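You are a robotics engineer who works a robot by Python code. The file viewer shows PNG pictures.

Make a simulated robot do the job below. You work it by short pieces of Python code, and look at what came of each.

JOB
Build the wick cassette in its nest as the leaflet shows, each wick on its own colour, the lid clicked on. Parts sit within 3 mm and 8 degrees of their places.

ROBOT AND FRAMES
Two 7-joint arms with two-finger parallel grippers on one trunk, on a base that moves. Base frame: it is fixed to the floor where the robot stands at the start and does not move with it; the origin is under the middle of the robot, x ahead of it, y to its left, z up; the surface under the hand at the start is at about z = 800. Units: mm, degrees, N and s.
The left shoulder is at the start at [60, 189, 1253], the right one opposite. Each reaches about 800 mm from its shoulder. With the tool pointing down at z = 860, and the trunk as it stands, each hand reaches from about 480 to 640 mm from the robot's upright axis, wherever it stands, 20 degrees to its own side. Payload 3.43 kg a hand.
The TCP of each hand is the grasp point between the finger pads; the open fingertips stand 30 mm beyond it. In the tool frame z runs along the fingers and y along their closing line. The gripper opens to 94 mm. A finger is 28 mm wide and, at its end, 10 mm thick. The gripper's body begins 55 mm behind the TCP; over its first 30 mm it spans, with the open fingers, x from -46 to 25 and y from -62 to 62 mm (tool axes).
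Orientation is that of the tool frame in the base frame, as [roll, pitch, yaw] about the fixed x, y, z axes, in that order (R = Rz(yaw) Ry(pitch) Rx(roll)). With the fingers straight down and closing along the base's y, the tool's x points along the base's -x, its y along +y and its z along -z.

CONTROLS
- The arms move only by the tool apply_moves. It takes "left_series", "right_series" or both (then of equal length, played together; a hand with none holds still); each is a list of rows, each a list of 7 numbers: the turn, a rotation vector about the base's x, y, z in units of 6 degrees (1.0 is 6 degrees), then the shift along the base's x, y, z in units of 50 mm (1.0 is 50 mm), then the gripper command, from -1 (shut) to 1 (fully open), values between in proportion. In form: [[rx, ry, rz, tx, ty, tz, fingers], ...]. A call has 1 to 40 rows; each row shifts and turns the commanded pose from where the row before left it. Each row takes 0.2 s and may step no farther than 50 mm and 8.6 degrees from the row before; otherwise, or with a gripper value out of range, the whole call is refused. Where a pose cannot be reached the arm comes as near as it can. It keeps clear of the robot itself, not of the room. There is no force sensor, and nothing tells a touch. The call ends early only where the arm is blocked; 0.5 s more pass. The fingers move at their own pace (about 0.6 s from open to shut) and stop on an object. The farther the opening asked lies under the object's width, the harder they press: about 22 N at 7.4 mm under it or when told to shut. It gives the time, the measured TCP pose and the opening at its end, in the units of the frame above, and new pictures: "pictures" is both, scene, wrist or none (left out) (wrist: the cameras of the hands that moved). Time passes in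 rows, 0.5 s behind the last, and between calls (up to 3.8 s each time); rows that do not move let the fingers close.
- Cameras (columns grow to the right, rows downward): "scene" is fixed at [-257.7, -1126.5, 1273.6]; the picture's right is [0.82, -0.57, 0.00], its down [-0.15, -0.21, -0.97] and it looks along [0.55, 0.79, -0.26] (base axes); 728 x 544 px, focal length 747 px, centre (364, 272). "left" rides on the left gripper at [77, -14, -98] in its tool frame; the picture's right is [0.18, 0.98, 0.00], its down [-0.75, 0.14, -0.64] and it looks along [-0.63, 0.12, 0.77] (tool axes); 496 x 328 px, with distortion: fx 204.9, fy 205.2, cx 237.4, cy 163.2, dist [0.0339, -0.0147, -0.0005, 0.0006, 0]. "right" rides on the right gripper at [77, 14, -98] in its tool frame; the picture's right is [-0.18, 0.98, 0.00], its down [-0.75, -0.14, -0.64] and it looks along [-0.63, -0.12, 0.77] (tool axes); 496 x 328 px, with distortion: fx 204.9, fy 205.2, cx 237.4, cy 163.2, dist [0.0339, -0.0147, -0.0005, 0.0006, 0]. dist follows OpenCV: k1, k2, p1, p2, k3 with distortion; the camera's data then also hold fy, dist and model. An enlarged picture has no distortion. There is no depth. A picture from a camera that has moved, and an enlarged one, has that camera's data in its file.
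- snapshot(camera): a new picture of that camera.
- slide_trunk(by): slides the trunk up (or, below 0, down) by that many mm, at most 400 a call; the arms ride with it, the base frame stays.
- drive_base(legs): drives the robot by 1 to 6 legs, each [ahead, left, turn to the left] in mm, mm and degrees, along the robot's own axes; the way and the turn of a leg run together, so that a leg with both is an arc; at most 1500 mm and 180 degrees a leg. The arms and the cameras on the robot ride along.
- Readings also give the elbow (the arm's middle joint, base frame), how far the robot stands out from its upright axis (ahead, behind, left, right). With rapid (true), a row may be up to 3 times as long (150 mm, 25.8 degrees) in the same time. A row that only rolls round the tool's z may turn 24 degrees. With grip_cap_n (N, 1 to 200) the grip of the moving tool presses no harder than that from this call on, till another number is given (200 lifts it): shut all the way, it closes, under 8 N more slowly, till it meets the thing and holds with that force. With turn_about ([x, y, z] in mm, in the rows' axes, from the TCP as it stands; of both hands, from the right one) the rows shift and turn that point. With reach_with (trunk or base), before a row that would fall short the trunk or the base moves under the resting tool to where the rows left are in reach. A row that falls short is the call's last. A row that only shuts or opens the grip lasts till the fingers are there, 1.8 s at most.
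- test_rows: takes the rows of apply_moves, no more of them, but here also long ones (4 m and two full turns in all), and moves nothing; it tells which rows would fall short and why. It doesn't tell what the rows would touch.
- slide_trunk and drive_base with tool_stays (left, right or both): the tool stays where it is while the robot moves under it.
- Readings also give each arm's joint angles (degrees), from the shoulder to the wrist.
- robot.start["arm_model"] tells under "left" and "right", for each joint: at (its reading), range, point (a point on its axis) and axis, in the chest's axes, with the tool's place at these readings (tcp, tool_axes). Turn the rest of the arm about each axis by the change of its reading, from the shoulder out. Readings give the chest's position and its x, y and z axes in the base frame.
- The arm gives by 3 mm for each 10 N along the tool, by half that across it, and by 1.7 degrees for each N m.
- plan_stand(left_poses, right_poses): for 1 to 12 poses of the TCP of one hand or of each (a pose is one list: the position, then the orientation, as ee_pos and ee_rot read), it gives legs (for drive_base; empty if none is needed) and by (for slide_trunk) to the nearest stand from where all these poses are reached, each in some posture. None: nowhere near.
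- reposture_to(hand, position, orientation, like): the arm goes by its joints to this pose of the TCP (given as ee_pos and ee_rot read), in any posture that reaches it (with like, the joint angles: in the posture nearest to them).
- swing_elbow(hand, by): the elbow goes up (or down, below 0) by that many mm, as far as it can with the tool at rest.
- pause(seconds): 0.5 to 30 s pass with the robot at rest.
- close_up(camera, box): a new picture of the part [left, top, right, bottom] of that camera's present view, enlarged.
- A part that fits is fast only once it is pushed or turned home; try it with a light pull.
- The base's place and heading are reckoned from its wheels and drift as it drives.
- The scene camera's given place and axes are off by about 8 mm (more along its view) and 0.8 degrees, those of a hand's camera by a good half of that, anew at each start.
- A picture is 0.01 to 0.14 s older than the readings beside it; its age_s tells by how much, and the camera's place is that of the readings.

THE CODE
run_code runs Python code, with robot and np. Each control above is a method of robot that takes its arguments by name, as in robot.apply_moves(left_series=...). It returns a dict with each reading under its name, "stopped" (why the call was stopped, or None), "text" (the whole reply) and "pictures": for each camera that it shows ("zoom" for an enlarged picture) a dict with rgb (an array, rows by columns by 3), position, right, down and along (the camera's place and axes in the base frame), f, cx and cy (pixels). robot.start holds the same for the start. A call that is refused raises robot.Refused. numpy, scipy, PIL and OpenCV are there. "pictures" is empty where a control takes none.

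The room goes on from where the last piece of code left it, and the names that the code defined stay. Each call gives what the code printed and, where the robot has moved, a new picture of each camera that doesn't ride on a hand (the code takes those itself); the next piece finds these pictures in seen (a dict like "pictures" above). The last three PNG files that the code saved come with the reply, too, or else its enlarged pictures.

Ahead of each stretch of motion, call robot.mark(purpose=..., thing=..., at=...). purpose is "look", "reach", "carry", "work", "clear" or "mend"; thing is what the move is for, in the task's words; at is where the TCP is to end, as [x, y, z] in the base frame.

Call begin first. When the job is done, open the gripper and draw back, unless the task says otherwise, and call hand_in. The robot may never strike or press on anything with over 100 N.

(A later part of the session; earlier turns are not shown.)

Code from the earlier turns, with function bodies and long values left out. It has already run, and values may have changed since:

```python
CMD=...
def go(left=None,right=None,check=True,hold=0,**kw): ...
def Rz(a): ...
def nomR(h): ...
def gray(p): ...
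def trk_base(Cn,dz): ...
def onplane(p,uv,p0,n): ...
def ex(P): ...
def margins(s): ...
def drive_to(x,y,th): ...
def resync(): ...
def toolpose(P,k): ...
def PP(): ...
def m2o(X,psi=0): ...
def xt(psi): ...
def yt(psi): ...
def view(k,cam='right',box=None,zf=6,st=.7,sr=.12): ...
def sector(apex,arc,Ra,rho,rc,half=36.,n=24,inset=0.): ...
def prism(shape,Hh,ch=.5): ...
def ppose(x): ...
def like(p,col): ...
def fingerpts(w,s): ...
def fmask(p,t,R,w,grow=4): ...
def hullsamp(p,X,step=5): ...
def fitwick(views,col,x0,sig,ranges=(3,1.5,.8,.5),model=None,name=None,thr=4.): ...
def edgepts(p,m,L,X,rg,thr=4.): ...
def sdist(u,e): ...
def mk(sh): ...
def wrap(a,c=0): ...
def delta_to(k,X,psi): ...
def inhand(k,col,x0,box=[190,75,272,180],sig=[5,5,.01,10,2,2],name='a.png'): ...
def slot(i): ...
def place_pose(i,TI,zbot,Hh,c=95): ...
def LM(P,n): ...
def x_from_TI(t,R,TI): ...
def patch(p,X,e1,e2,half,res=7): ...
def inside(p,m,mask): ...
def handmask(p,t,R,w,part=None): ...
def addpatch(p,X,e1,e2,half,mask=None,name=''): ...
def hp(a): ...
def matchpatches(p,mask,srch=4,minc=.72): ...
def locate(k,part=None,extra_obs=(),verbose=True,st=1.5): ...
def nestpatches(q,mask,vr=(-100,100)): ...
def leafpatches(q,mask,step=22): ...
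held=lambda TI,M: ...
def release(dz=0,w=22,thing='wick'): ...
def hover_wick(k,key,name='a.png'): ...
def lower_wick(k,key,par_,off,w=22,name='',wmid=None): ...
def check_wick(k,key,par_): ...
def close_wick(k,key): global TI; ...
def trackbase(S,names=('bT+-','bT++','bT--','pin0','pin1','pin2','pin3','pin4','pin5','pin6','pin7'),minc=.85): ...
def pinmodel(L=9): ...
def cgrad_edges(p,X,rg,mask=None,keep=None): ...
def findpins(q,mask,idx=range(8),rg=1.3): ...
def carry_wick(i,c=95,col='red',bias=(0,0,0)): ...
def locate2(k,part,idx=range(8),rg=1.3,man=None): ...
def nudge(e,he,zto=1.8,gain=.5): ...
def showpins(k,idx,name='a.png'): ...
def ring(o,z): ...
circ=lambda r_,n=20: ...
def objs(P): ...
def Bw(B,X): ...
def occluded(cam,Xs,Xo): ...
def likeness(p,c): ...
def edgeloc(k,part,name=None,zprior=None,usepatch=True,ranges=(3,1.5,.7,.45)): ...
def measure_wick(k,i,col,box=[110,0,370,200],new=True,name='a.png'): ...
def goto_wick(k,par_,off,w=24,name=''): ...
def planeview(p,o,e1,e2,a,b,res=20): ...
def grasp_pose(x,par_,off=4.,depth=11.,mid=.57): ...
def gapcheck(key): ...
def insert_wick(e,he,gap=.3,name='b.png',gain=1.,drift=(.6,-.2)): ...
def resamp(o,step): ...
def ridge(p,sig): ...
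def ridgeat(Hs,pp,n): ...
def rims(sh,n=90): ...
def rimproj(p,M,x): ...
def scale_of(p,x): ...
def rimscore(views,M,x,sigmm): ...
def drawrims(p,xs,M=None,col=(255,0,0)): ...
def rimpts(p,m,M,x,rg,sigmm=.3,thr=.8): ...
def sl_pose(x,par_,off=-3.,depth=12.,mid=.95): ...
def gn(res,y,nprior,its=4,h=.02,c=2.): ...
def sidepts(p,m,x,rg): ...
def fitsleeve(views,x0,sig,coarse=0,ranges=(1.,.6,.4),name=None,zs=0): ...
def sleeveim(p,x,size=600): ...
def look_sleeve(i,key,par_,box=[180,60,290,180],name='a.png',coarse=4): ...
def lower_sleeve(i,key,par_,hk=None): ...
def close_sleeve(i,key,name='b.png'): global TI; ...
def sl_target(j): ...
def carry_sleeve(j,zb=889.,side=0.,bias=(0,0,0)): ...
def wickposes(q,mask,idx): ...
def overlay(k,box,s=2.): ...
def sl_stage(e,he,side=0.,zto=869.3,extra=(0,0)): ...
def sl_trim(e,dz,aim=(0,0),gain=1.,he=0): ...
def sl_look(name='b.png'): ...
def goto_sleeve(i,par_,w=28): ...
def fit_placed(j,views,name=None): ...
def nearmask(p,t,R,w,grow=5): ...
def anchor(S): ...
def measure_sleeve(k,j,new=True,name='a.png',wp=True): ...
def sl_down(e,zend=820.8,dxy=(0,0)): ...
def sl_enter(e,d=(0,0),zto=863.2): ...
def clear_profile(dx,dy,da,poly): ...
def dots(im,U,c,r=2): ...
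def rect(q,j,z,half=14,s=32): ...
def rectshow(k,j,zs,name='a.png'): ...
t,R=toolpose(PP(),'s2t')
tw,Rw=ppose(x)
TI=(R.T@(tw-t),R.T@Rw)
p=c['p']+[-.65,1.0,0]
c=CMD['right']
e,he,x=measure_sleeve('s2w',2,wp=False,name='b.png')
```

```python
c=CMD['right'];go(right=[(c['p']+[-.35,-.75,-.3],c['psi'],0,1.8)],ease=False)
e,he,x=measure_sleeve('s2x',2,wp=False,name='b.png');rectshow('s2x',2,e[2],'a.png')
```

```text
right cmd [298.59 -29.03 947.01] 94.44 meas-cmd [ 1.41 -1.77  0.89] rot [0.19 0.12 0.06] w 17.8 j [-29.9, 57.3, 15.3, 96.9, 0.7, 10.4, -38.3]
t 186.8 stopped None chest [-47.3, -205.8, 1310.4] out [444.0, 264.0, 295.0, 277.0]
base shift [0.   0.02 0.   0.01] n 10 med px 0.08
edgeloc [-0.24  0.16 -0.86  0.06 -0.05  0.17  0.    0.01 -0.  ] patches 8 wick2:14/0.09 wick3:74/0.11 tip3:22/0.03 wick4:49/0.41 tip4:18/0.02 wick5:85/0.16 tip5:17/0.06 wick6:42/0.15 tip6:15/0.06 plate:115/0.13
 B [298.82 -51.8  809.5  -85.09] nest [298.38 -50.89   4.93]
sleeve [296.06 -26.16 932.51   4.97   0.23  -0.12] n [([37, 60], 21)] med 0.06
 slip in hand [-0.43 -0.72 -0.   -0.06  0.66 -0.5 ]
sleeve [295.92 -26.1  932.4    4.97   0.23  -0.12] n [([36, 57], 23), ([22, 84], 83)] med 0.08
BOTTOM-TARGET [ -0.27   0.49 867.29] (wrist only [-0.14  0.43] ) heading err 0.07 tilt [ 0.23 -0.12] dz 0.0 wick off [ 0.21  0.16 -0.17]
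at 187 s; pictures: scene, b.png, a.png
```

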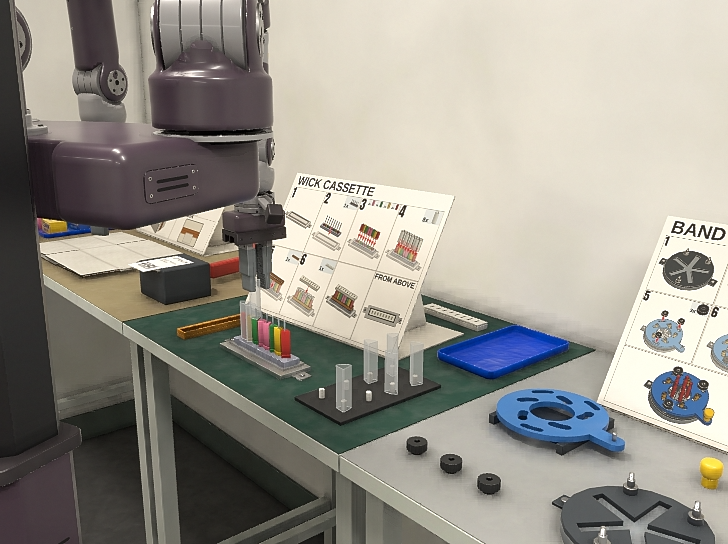

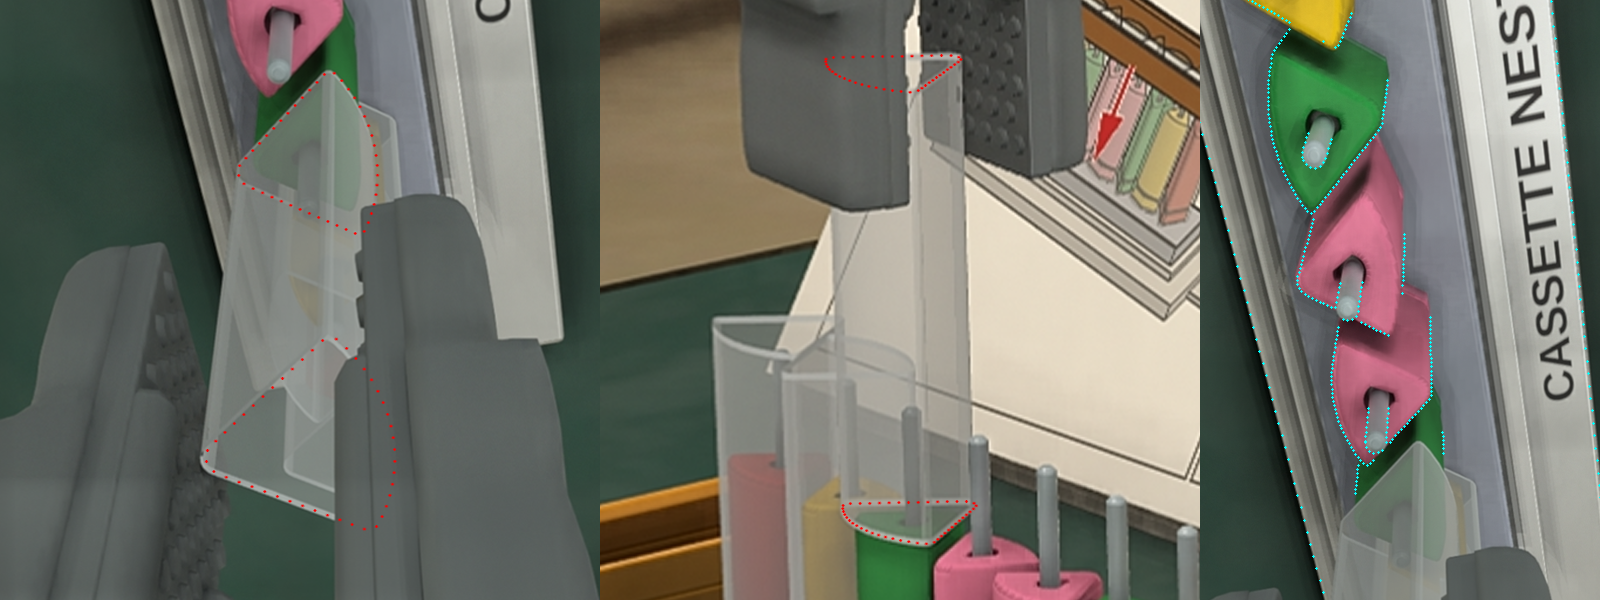

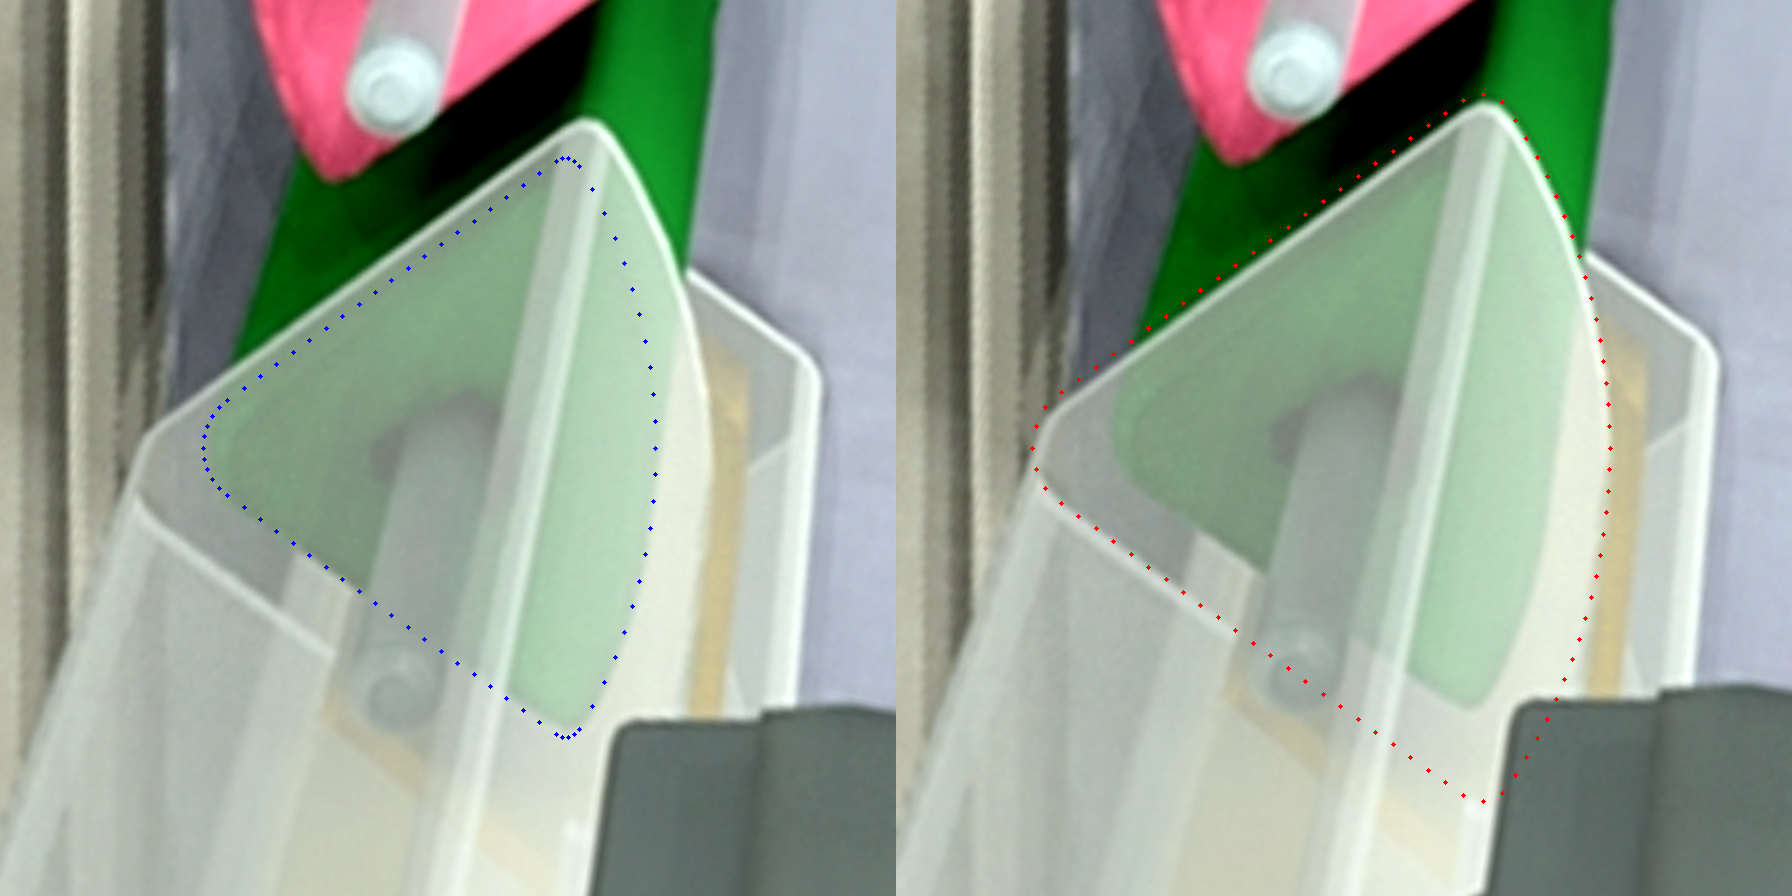

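```python
c=CMD['right'];p=c['p']+[-.05,-.35,0];go(right=[(p,c['psi'],0,1.8),(p-[0,0,3.2],c['psi'],0,1.7)],ease=False)
e,he,x=measure_sleeve('s2y',2,wp=False,name='b.png');rectshow('s2y',2,e[2],'a.png')
```

```text
right cmd [298.54 -29.38 943.81] 94.44 meas-cmd [-0.04 -1.92 -0.41] rot [0.19 0.12 0.06] w 17.8 j [-29.9, 57.7, 15.4, 96.7, 0.7, 10.1, -38.3]
t 187.7 stopped None chest [-47.3, -205.8, 1310.4] out [443.0, 264.0, 295.0, 277.0]
base shift [-0.35  0.04  0.    0.21] n 11 med px 0.35
edgeloc [-0.81 -0.4  -0.02  0.04 -0.04  0.16 -0.16 -0.3   0.  ] patches 8 wick3:73/0.13 tip3:21/0.05 wick4:49/0.40 tip4:18/0.03 wick5:85/0.16 tip5:17/0.05 wick6:47/0.17 tip6:16/0.06 plate:113/0.13
 B [298.31 -52.07 809.5  -84.88] nest [298.38 -50.89   4.93]
sleeve [294.91 -27.31 929.5    5.15   0.17  -0.19] n [([35, 65], 23)] med 0.05
 slip in hand [-0.51 -0.7  -0.    0.13  0.62 -0.58]
sleeve [294.81 -27.28 929.48   5.15   0.17  -0.19] n [([31, 65], 23), ([21, 67], 93)] med 0.09
BOTTOM-TARGET [ -0.69  -0.49 864.37] (wrist only [-0.6 -0.6] ) heading err 0.03 tilt [ 0.17 -0.19] dz -0.2 wick off [ 0.21  0.16 -0.17]
at 188 s; pictures: scene, b.png, a.png
```

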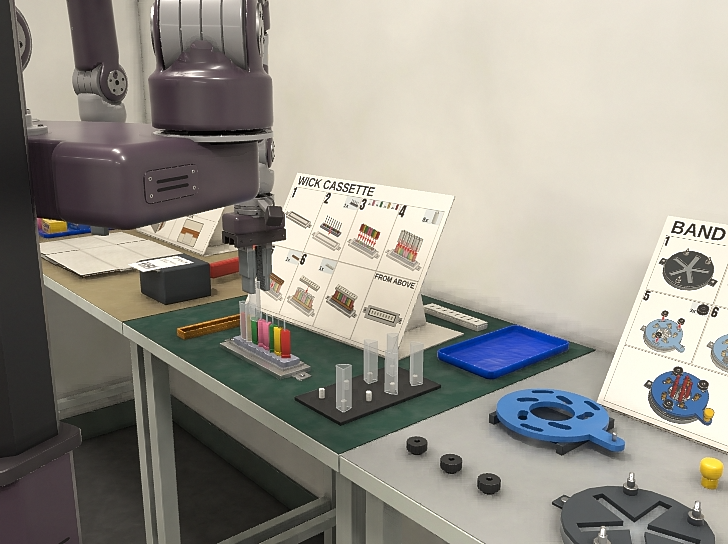

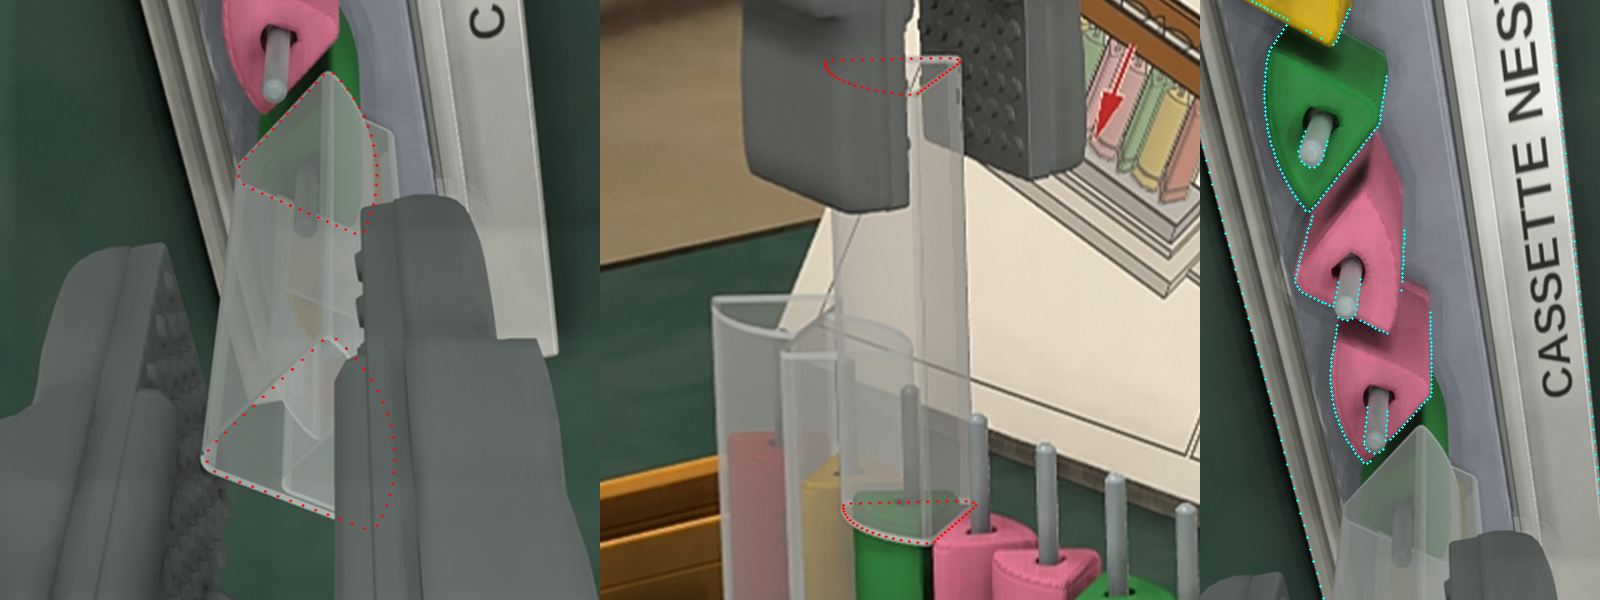

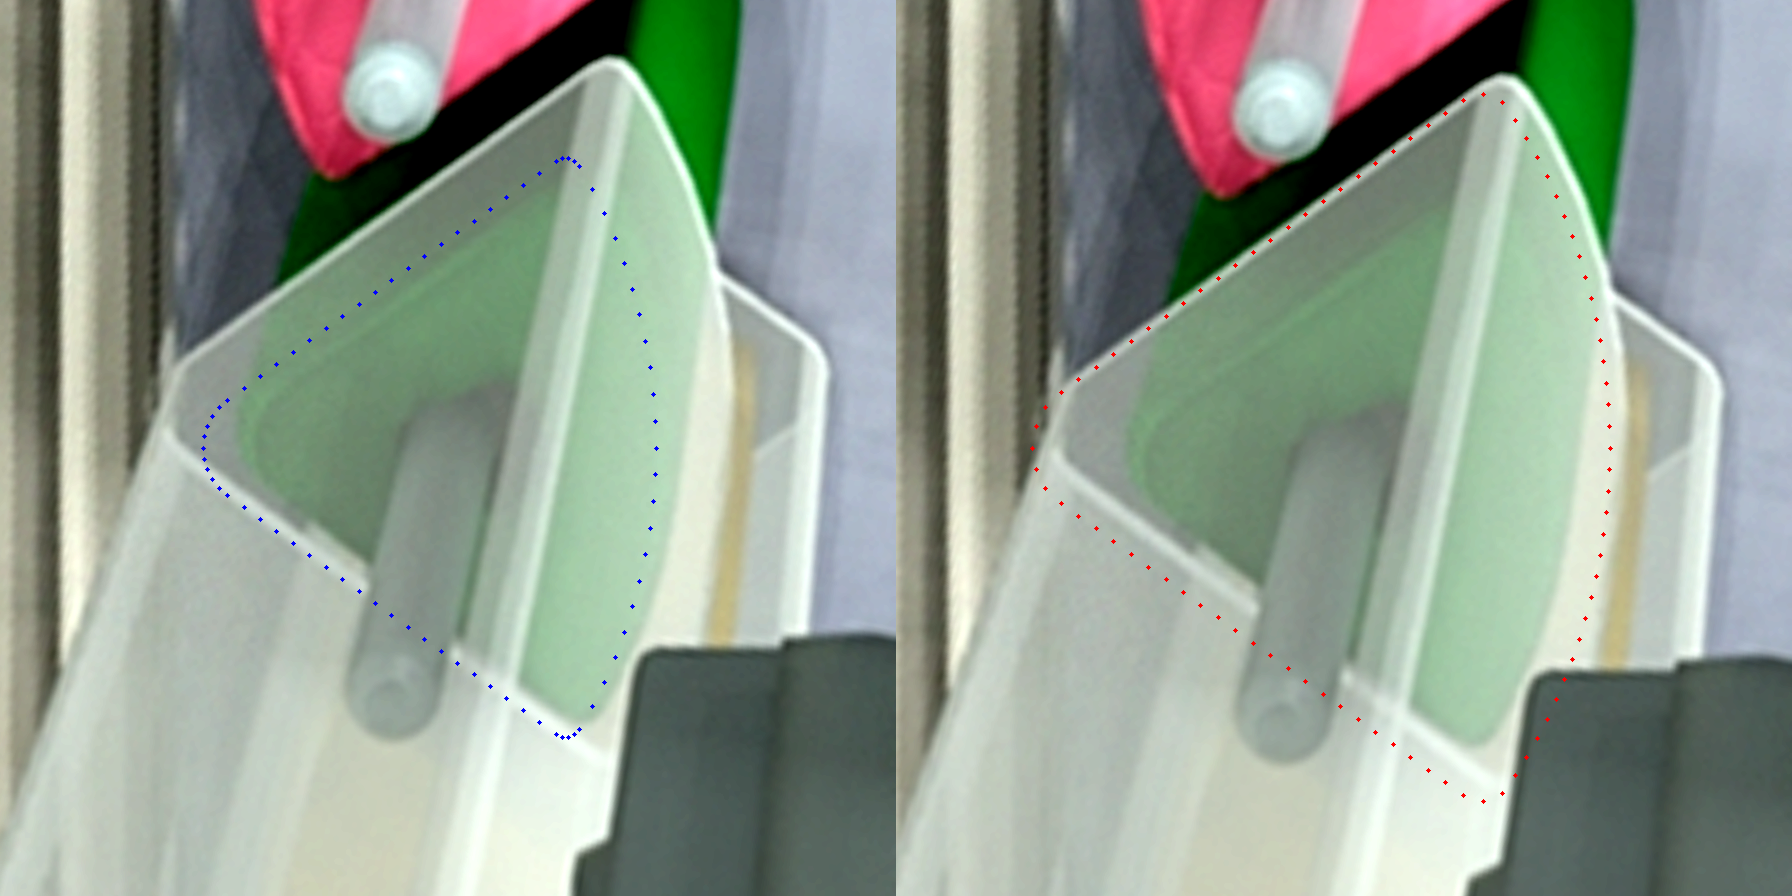

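```python
def sl_home(e,d=(0,0),zend=820.6):
    c=CMD['right'];p=c['p']+np.r_[d,0];ps=c['psi'];z=e[2]
    robot.mark(purpose='carry',thing='clear sleeve over its wick',at=list(map(float,p-[0,0,z-zend])))
    return go(right=[(p-[0,0,z-852],ps,0,7),(p-[0,0,z-829],ps,0,8.2),(p-[0,0,z-zend],ps,0,3.2)],ease=False)
sl_home(e,(.7,.6));sl_look()
```

```text
right cmd [299.24 -28.78 900.04] 94.44 meas-cmd [ 0.16 -1.52  1.16] rot [0.19 0.12 0.06] w 17.8 j [-29.8, 65.1, 16.0, 90.5, 1.0, 8.2, -38.7]
t 189.7 stopped None chest [-47.9, -206.2, 1310.4] out [444.0, 264.0, 295.0, 277.0]
base shift [ 0.02 -0.06  0.   -0.01] n 5 med px 0.11
at 190 s; pictures: scene, b.png
```

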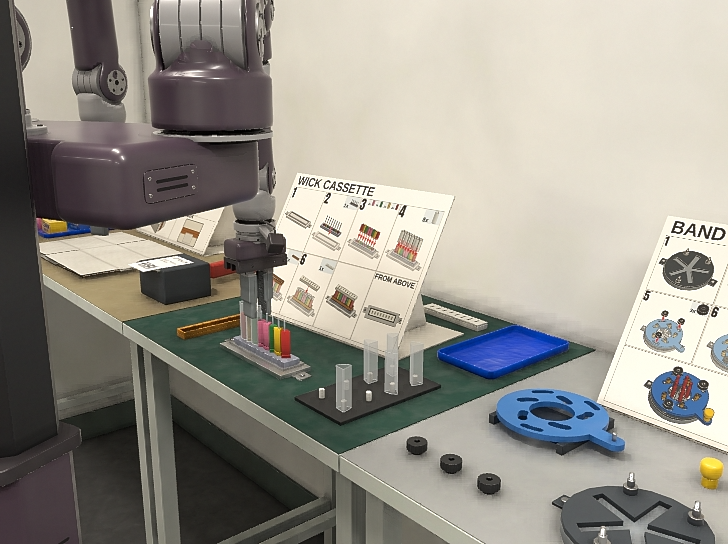

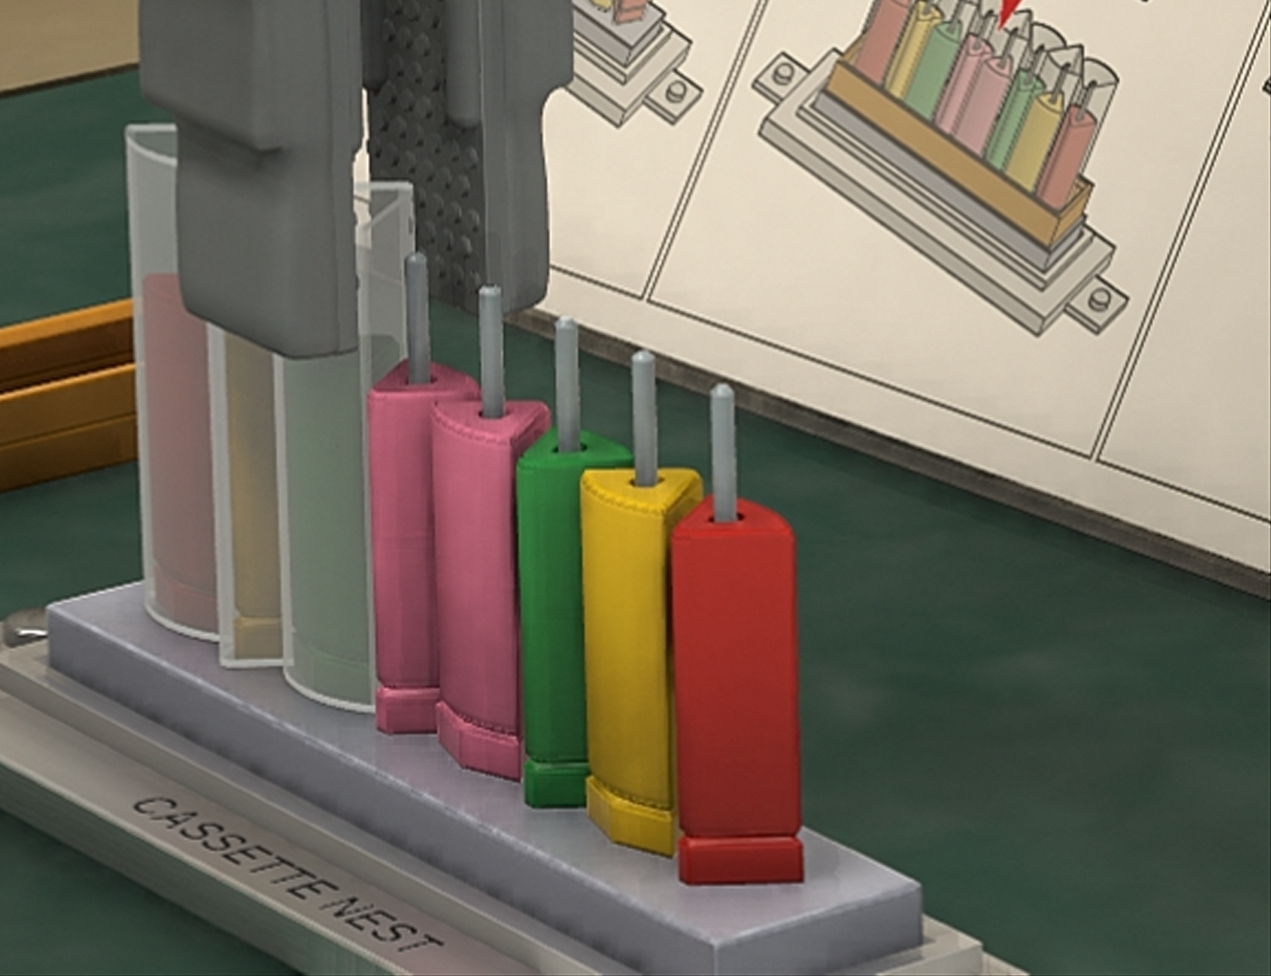

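```python
release(-.3,25,'clear sleeve on its wick');goto_sleeve(4,1);look_sleeve(4,'s3h',1);sl_look()
def dirs(j):
    X,a=slot(j);r=X[:2]-[91,-351];r/=np.linalg.norm(r);T=np.array([-r[1],r[0]])
    nf=(Rz(PP()['B'][3]+90)@[.59*(1 if j%2==0 else -1),.81,0])[:2];return r,T,nf
def hover_off(j):
    r,T,nf=dirs(j);return -.8*nf-1.5*T if j%2==0 else -2*T
def stage1(e,he,j,zto=873.,drift=1.1,short=.3):
    r,T,nf=dirs(j);c=CMD['right'];ps=c['psi']-(he if abs(he)>.6 else 0);z=e[2]
    m=-(e[:2]@nf);d0=-nf*max(0,.9-m)
    d=-e[:2]-short*T+drift*r;P_=lambda dd,zz:c['p']+np.r_[dd,zz-z]
    print('margin to neighbour %.2f'%m,'shift r %.2f T %.2f'%(d@r,d@T))
    return go(right=[(P_(d0,887),ps,0,4),(P_(d0,882),ps,0,5),(P_(d0*.33+d*.67,zto+3),ps,0,6),(P_(d,zto),ps,0,3)],ease=False)
def stage2(e,j,aim,zto=868.2,he=0):
    r,T,nf=dirs(j);c=CMD['right'];d=np.array(aim)-e[:2];print('shift r %.2f T %.2f'%(d@r,d@T))
    return go(right=[(c['p']+np.r_[d,zto-e[2]],c['psi']-(he if abs(he)>.8 else 0),0,2.6)],ease=False)
```

```text
right cmd [299.24 -28.78 899.74] 94.44 meas-cmd [ 2.36 -2.52  1.06] rot [0.08 0.21 0.06] w 24.8 j [-29.7, 65.3, 16.0, 90.4, 0.8, 8.3, -38.6]
t 190.4 stopped None chest [-47.2, -205.7, 1310.3] out [445.0, 264.0, 295.0, 277.0]
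right cmd [ 381.11 -248.58  914.99] 129.35 meas-cmd [ 1.29 -1.02 -1.09] rot [ 0.01  0.14 -0.05] w 27.8 j [8.1, 60.3, 17.8, 108.2, -0.1, -6.3, -110.3]
t 193.6 stopped None chest [-43.6, -206.4, 1313.7] out [438.0, 264.0, 294.0, 336.0]
sleeve [ 378.86 -243.86  871.63 -140.44    0.     -0.  ] n [([89, 81], 63)] med 0.07
MID IN TOOL [-4.69  0.51 42.24] yaw 0.09
base shift [ 0.07  0.02  0.   -0.13] n 9 med px 0.15
at 194 s; pictures: scene, a.png, b.png
```

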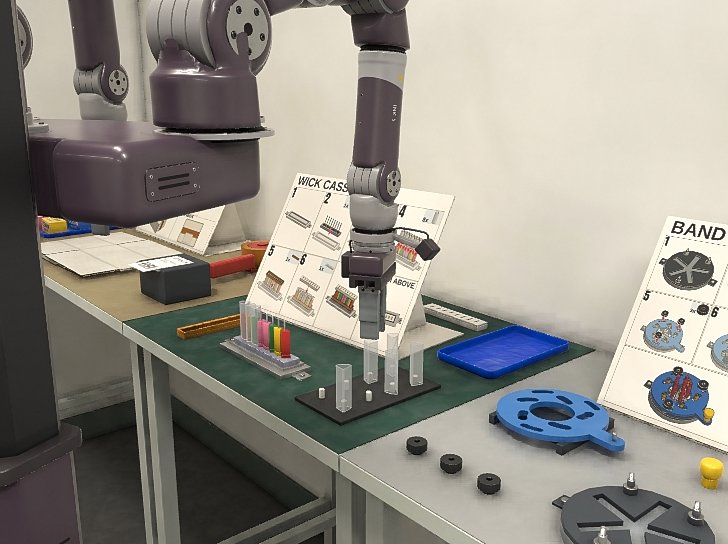

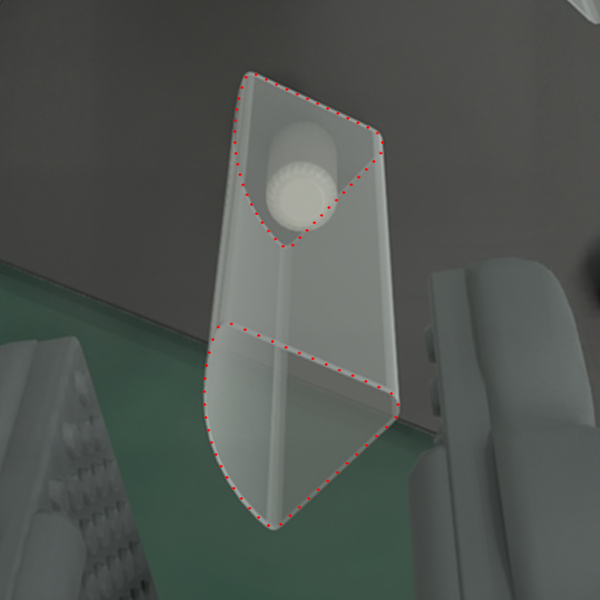

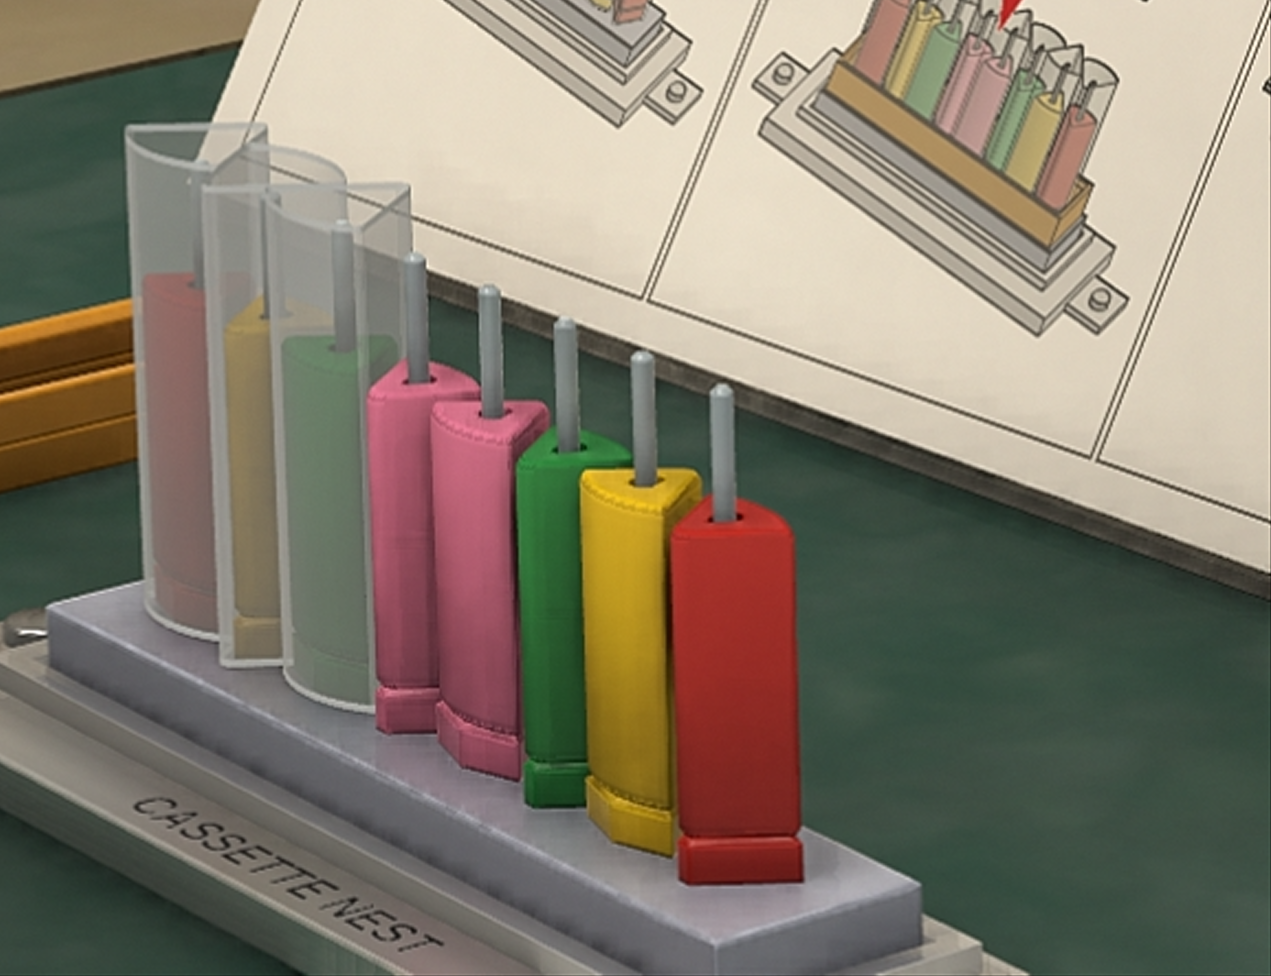

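```python
e=lower_sleeve(4,'s3',1)
if abs(e[1])<1.4:
    close_sleeve(4,'s3');assert abs(TI[0][1]+1)<.8
    carry_sleeve(3,890,side=0,bias=np.r_[hover_off(3)+[.9,.8],-1.2]); e,he,x=measure_sleeve('s3p',3);print('wanted',hover_off(3))
```

```text
right cmd [ 379.55 -247.59  890.76] 129.44 meas-cmd [ 1.15 -1.51 -0.86] rot [ 0.   -0.   -0.14] w 27.8 j [7.8, 64.3, 18.4, 104.8, -0.2, -7.5, -109.9]
t 194.6 stopped None chest [-46.9, -206.8, 1313.3] out [438.0, 264.0, 294.0, 334.0]
sleeve [ 379.41 -244.04  871.63 -140.45    0.     -0.  ] n [([89, 84], 69)] med 0.08
MID IN TOOL [-2.43 -0.58 18.43] yaw 0.09
right cmd [ 379.55 -247.59  890.76] 129.44 meas-cmd [ 0.85 -1.61 -0.66] rot [-0.19  0.23 -0.24] w 17.5 j [7.8, 64.3, 18.4, 104.7, -0.2, -7.1, -109.8]
t 196.1 stopped None chest [-46.7, -206.8, 1313.3] out [439.0, 264.0, 294.0, 334.0]
sleeve [ 379.5  -244.6   871.63 -140.97   -0.42   -0.08] n [([40, 83], 33)] med 0.04
top in tool [-2.76 -1.22 18.94] bottom [-2.34 -1.32 84.05] heading-psi 89.66886840944113
right cmd [300.17 -48.65 972.83] 95.16 meas-cmd [ 1.73 -0.15 -0.43] rot [-0.12  0.19 -0.26] w 17.5 j [-28.0, 59.7, 1.1, 111.2, 0.7, 8.0, -40.7]
t 198.4 stopped None chest [-46.3, -206.1, 1313.5] out [437.0, 264.0, 295.0, 277.0]
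base shift [ 0.08  0.04  0.   -0.09] n 10 med px 0.21
edgeloc [-1.3  -0.31 -0.22  0.08 -0.13  0.27  0.17  0.27 -0.03] patches 11 wick3:40/0.12 wick4:54/0.27 tip4:21/0.08 wick5:82/0.12 tip5:19/0.05 wick6:61/0.16 tip6:14/0.04 wick7:69/0.07 tip7:14/0.03 plate:116/0.17
 B [298.56 -51.76 809.5  -85.  ] nest [298.38 -50.89   4.93]
 wick 4 [ 0.27 -0.32 -0.85] 58; wick 5 [-0.11 -0.24  0.74] 92; wick 6 [ 0.07  0.1  -0.89] 58;
sleeve [ 300.24  -44.7   953.16 -174.83   -0.43   -0.05] n [([40, 81], 30)] med 0.04
 slip in hand [ 0.    0.07  0.    0.17 -0.02  0.02]
sleeve [ 300.2   -45.05  953.84 -174.83   -0.43   -0.05] n [([40, 83], 30), ([17, 70], 105)] med 0.07
BOTTOM-TARGET [  2.14  -2.3  888.73] (wrist only [ 2.12 -2.37] ) heading err 0.17 tilt [-0.43 -0.05] dz -1.0 wick off [-0.17 -0.    0.85]
wanted [ 1.66 -1.12]
at 198 s; pictures: scene, b.png, a.png
```

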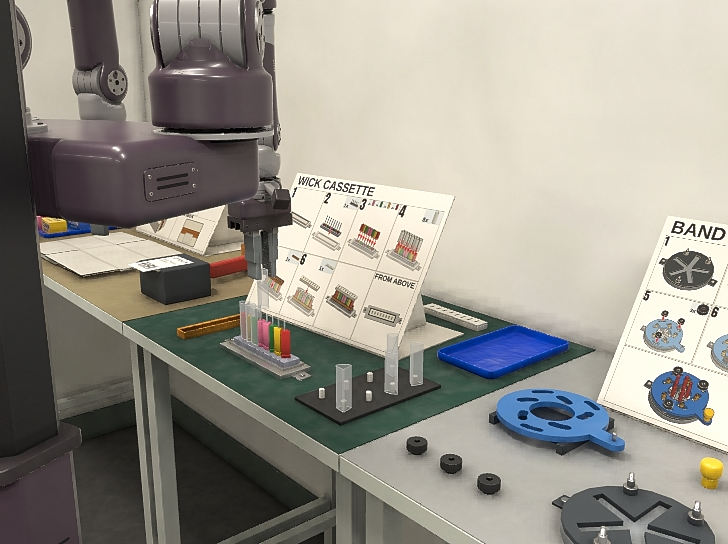

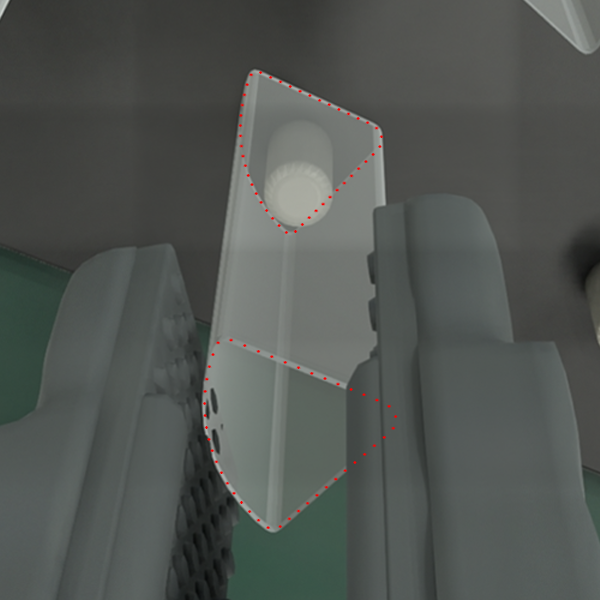

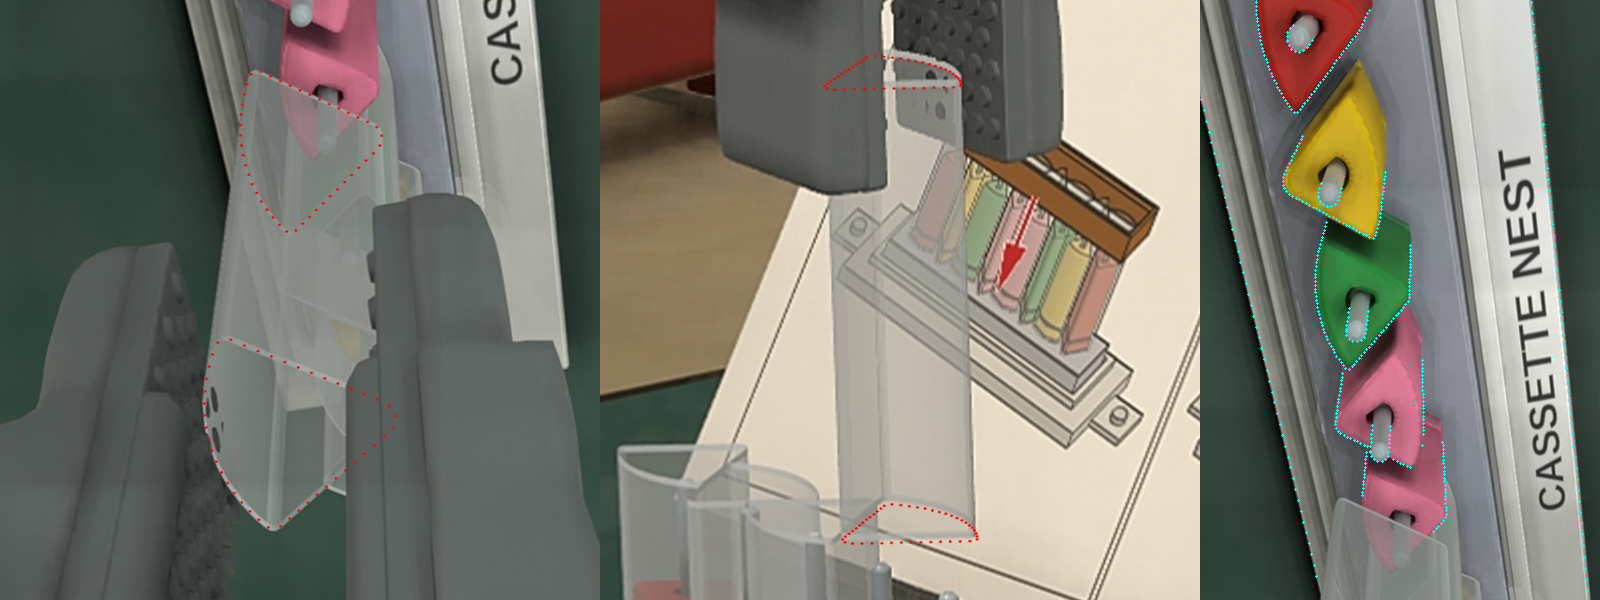

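```python
def stage1(e,he,j,zto=873.,drift=1.1,short=.3):
    r,T,nf=dirs(j);c=CMD['right'];ps=c['psi']-(he if abs(he)>.6 else 0);z=e[2]
    m=-(e[:2]@nf);d=-e[:2]-short*T+drift*r
    d0=-nf*max(0,.9-m) if m<1.8 else d*(m-1.8)/(d@nf)
    P_=lambda dd,zz:c['p']+np.r_[dd,zz-z]
    print('margin to neighbour %.2f'%m,'shift r %.2f T %.2f'%(d@r,d@T))
    return go(right=[(P_(d0,887),ps,0,4),(P_(d0,882),ps,0,5),(P_(d0*.33+d*.67,zto+3),ps,0,6),(P_(d,zto),ps,0,3)],ease=False)
e+=[0,-.2,.6]
stage1(e,he,3);e,he,x=measure_sleeve('s3q',3,wp=False,name='b.png');rectshow('s3q',3,e[2],'a.png');r_,T_,_=dirs(3);print('r,T',e[:2]@r_,e[:2]@T_)
```

```text
margin to neighbour 3.30 shift r 1.98 T 2.87
right cmd [298.89 -45.41 956.51] 95.16 meas-cmd [ 0.71 -0.79 -0.21] rot [-0.01  0.1  -0.16] w 17.5 j [-28.6, 62.3, 1.7, 109.0, 1.2, 6.9, -40.6]
t 199.7 stopped None chest [-46.5, -205.9, 1313.5] out [436.0, 264.0, 295.0, 277.0]
base shift [ 0.    0.01  0.   -0.  ] n 7 med px 0.06
edgeloc [-1.17  0.06 -1.18  0.09  0.02  0.19 -0.08 -0.03 -0.03] patches 11 wick3:24/0.14 wick4:54/0.30 tip4:22/0.11 wick5:84/0.14 tip5:18/0.07 wick6:59/0.20 tip6:14/0.07 wick7:39/0.09 tip7:13/0.05 plate:113/0.17
 B [298.49 -51.78 809.5  -85.03] nest [298.38 -50.89   4.93]
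sleeve [ 297.8   -41.2   936.43 -174.87   -0.29    0.02] n [([38, 78], 33)] med 0.04
 slip in hand [ 0.01  0.08  0.    0.11 -0.    0.02]
sleeve [ 297.56  -41.89  938.15 -174.87   -0.29    0.02] n [([32, 79], 31), ([36, 78], 108)] med 0.09
BOTTOM-TARGET [ -0.51   1.04 873.05] (wrist only [-0.39  0.98] ) heading err 0.15 tilt [-0.29  0.02] dz -1.8 wick off [-0.17 -0.    0.85]
r,T 0.5779968866245206 0.9984475598370567
at 200 s; pictures: scene, b.png, a.png
```

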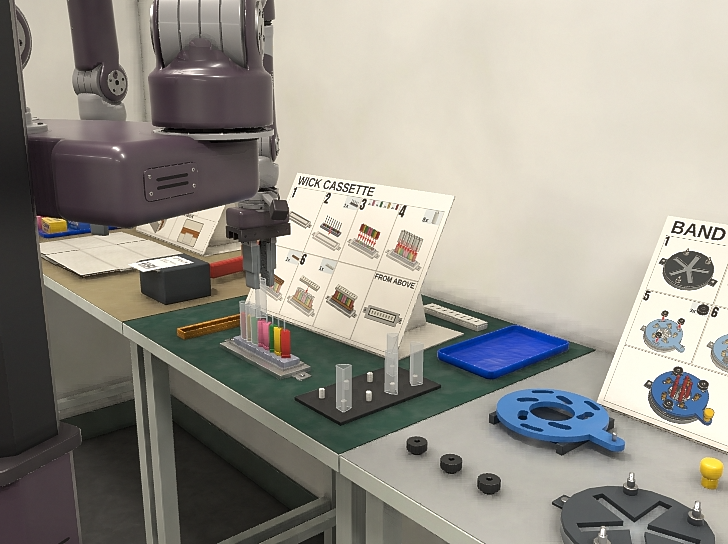

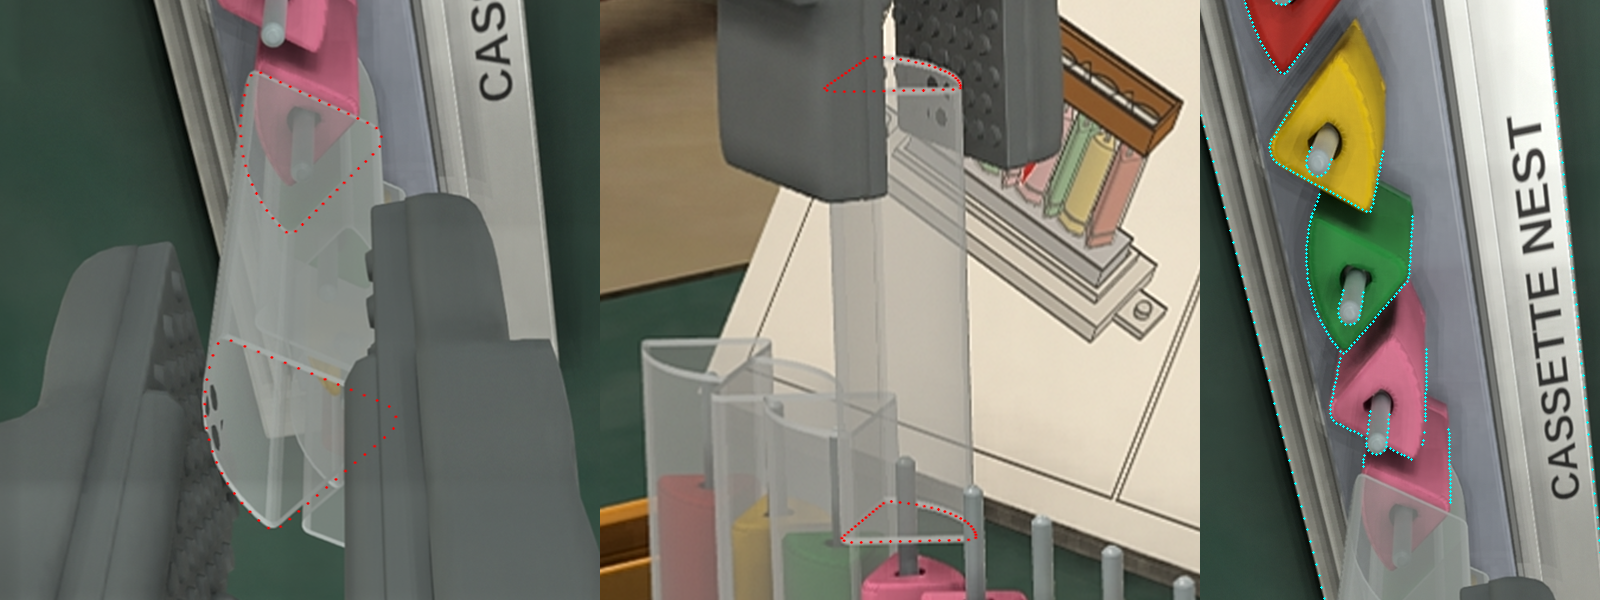

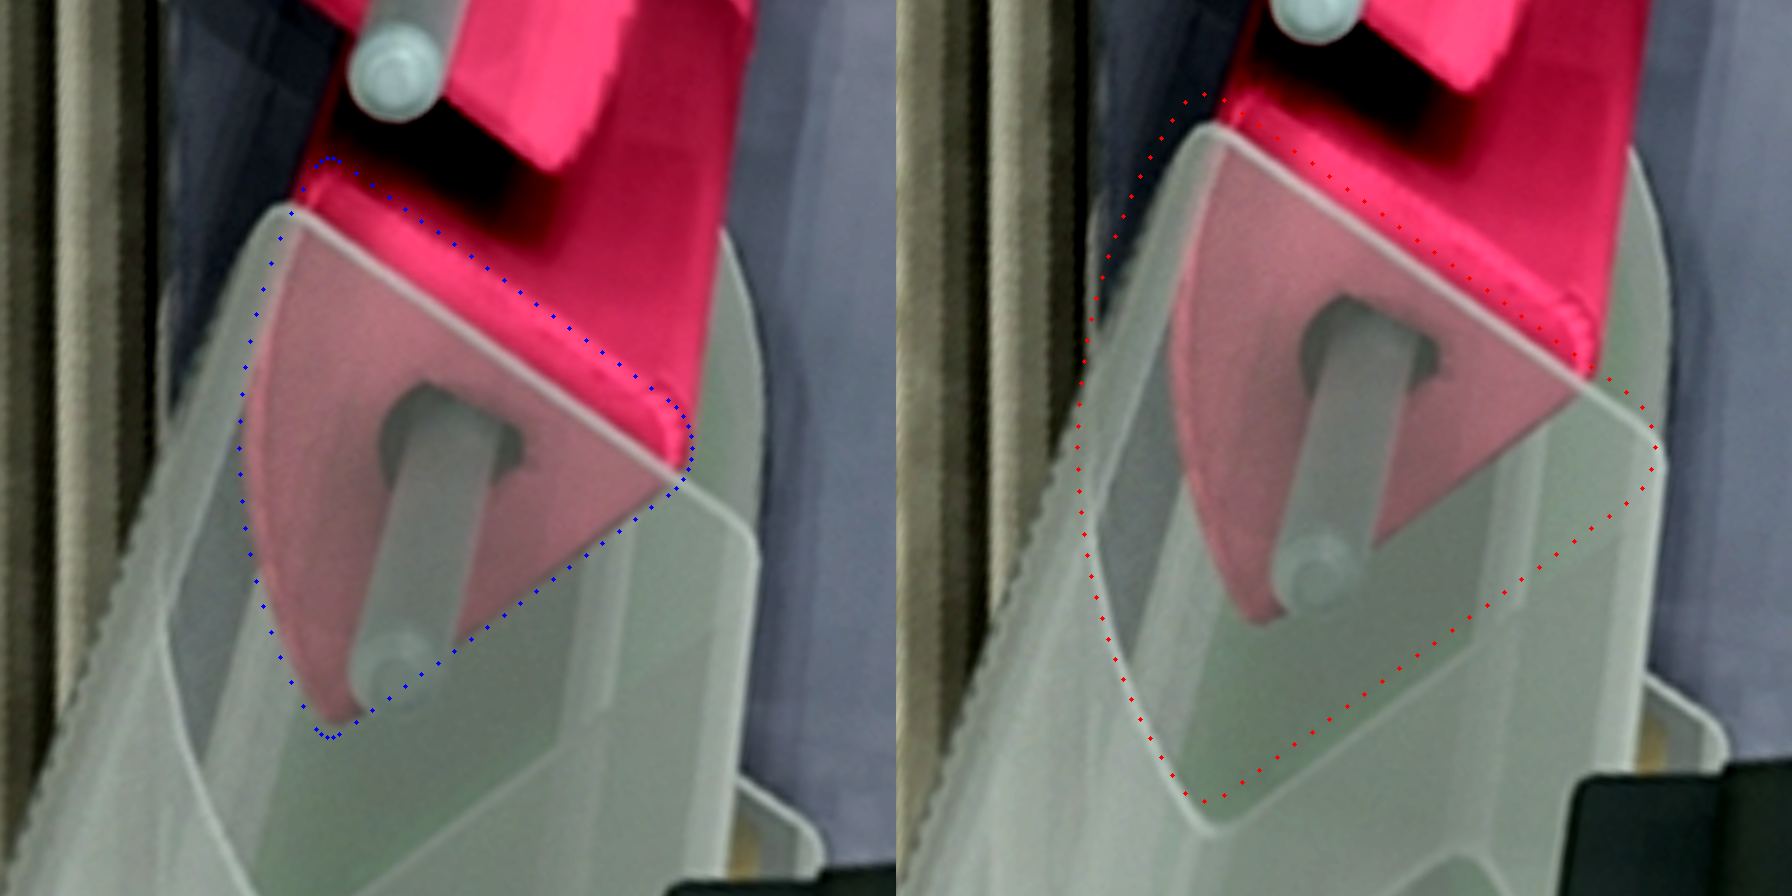

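```python
r_,T_,_=dirs(3);stage2(e,3,np.array([-.35,.15])-.4*T_,zto=868.4)
e,he,x=measure_sleeve('s3r',3,wp=False,name='b.png');rectshow('s3r',3,e[2],'a.png');print('r,T',e[:2]@r_,e[:2]@T_)
```

```text
shift r -0.65 T -1.02
right cmd [299.38 -46.52 951.86] 95.16 meas-cmd [ 1.92 -1.28 -1.76] rot [-0.01  0.1  -0.16] w 17.5 j [-28.3, 63.2, 1.9, 108.4, 1.3, 6.5, -41.0]
t 200.3 stopped None chest [-46.4, -205.9, 1313.5] out [437.0, 264.0, 295.0, 277.0]
base shift [ 0.   -0.02  0.   -0.01] n 9 med px 0.08
edgeloc [-2.1   0.57 -0.42  0.09  0.03  0.17 -0.02  0.03 -0.02] patches 10 wick3:17/0.16 wick4:51/0.33 tip4:20/0.08 wick5:82/0.16 tip5:19/0.07 wick6:59/0.21 tip6:14/0.06 wick7:67/0.08 tip7:14/0.03 plate:112/0.15
 B [298.47 -51.78 809.5  -85.05] nest [298.38 -50.89   4.93]
sleeve [ 298.81  -42.57  931.74 -174.95   -0.31    0.06] n [([37, 81], 29)] med 0.05
 slip in hand [-0.01  0.1   0.    0.06 -0.02  0.06]
sleeve [ 298.6   -43.23  933.42 -174.95   -0.3     0.06] n [([35, 82], 30), ([36, 76], 112)] med 0.08
BOTTOM-TARGET [  0.51  -0.32 868.31] (wrist only [ 0.6  -0.42] ) heading err 0.10 tilt [-0.3   0.06] dz -1.8 wick off [-0.17 -0.    0.85]
r,T 0.020448738882444317 -0.6025696938831617
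at 200 s; pictures: scene, b.png, a.png
```

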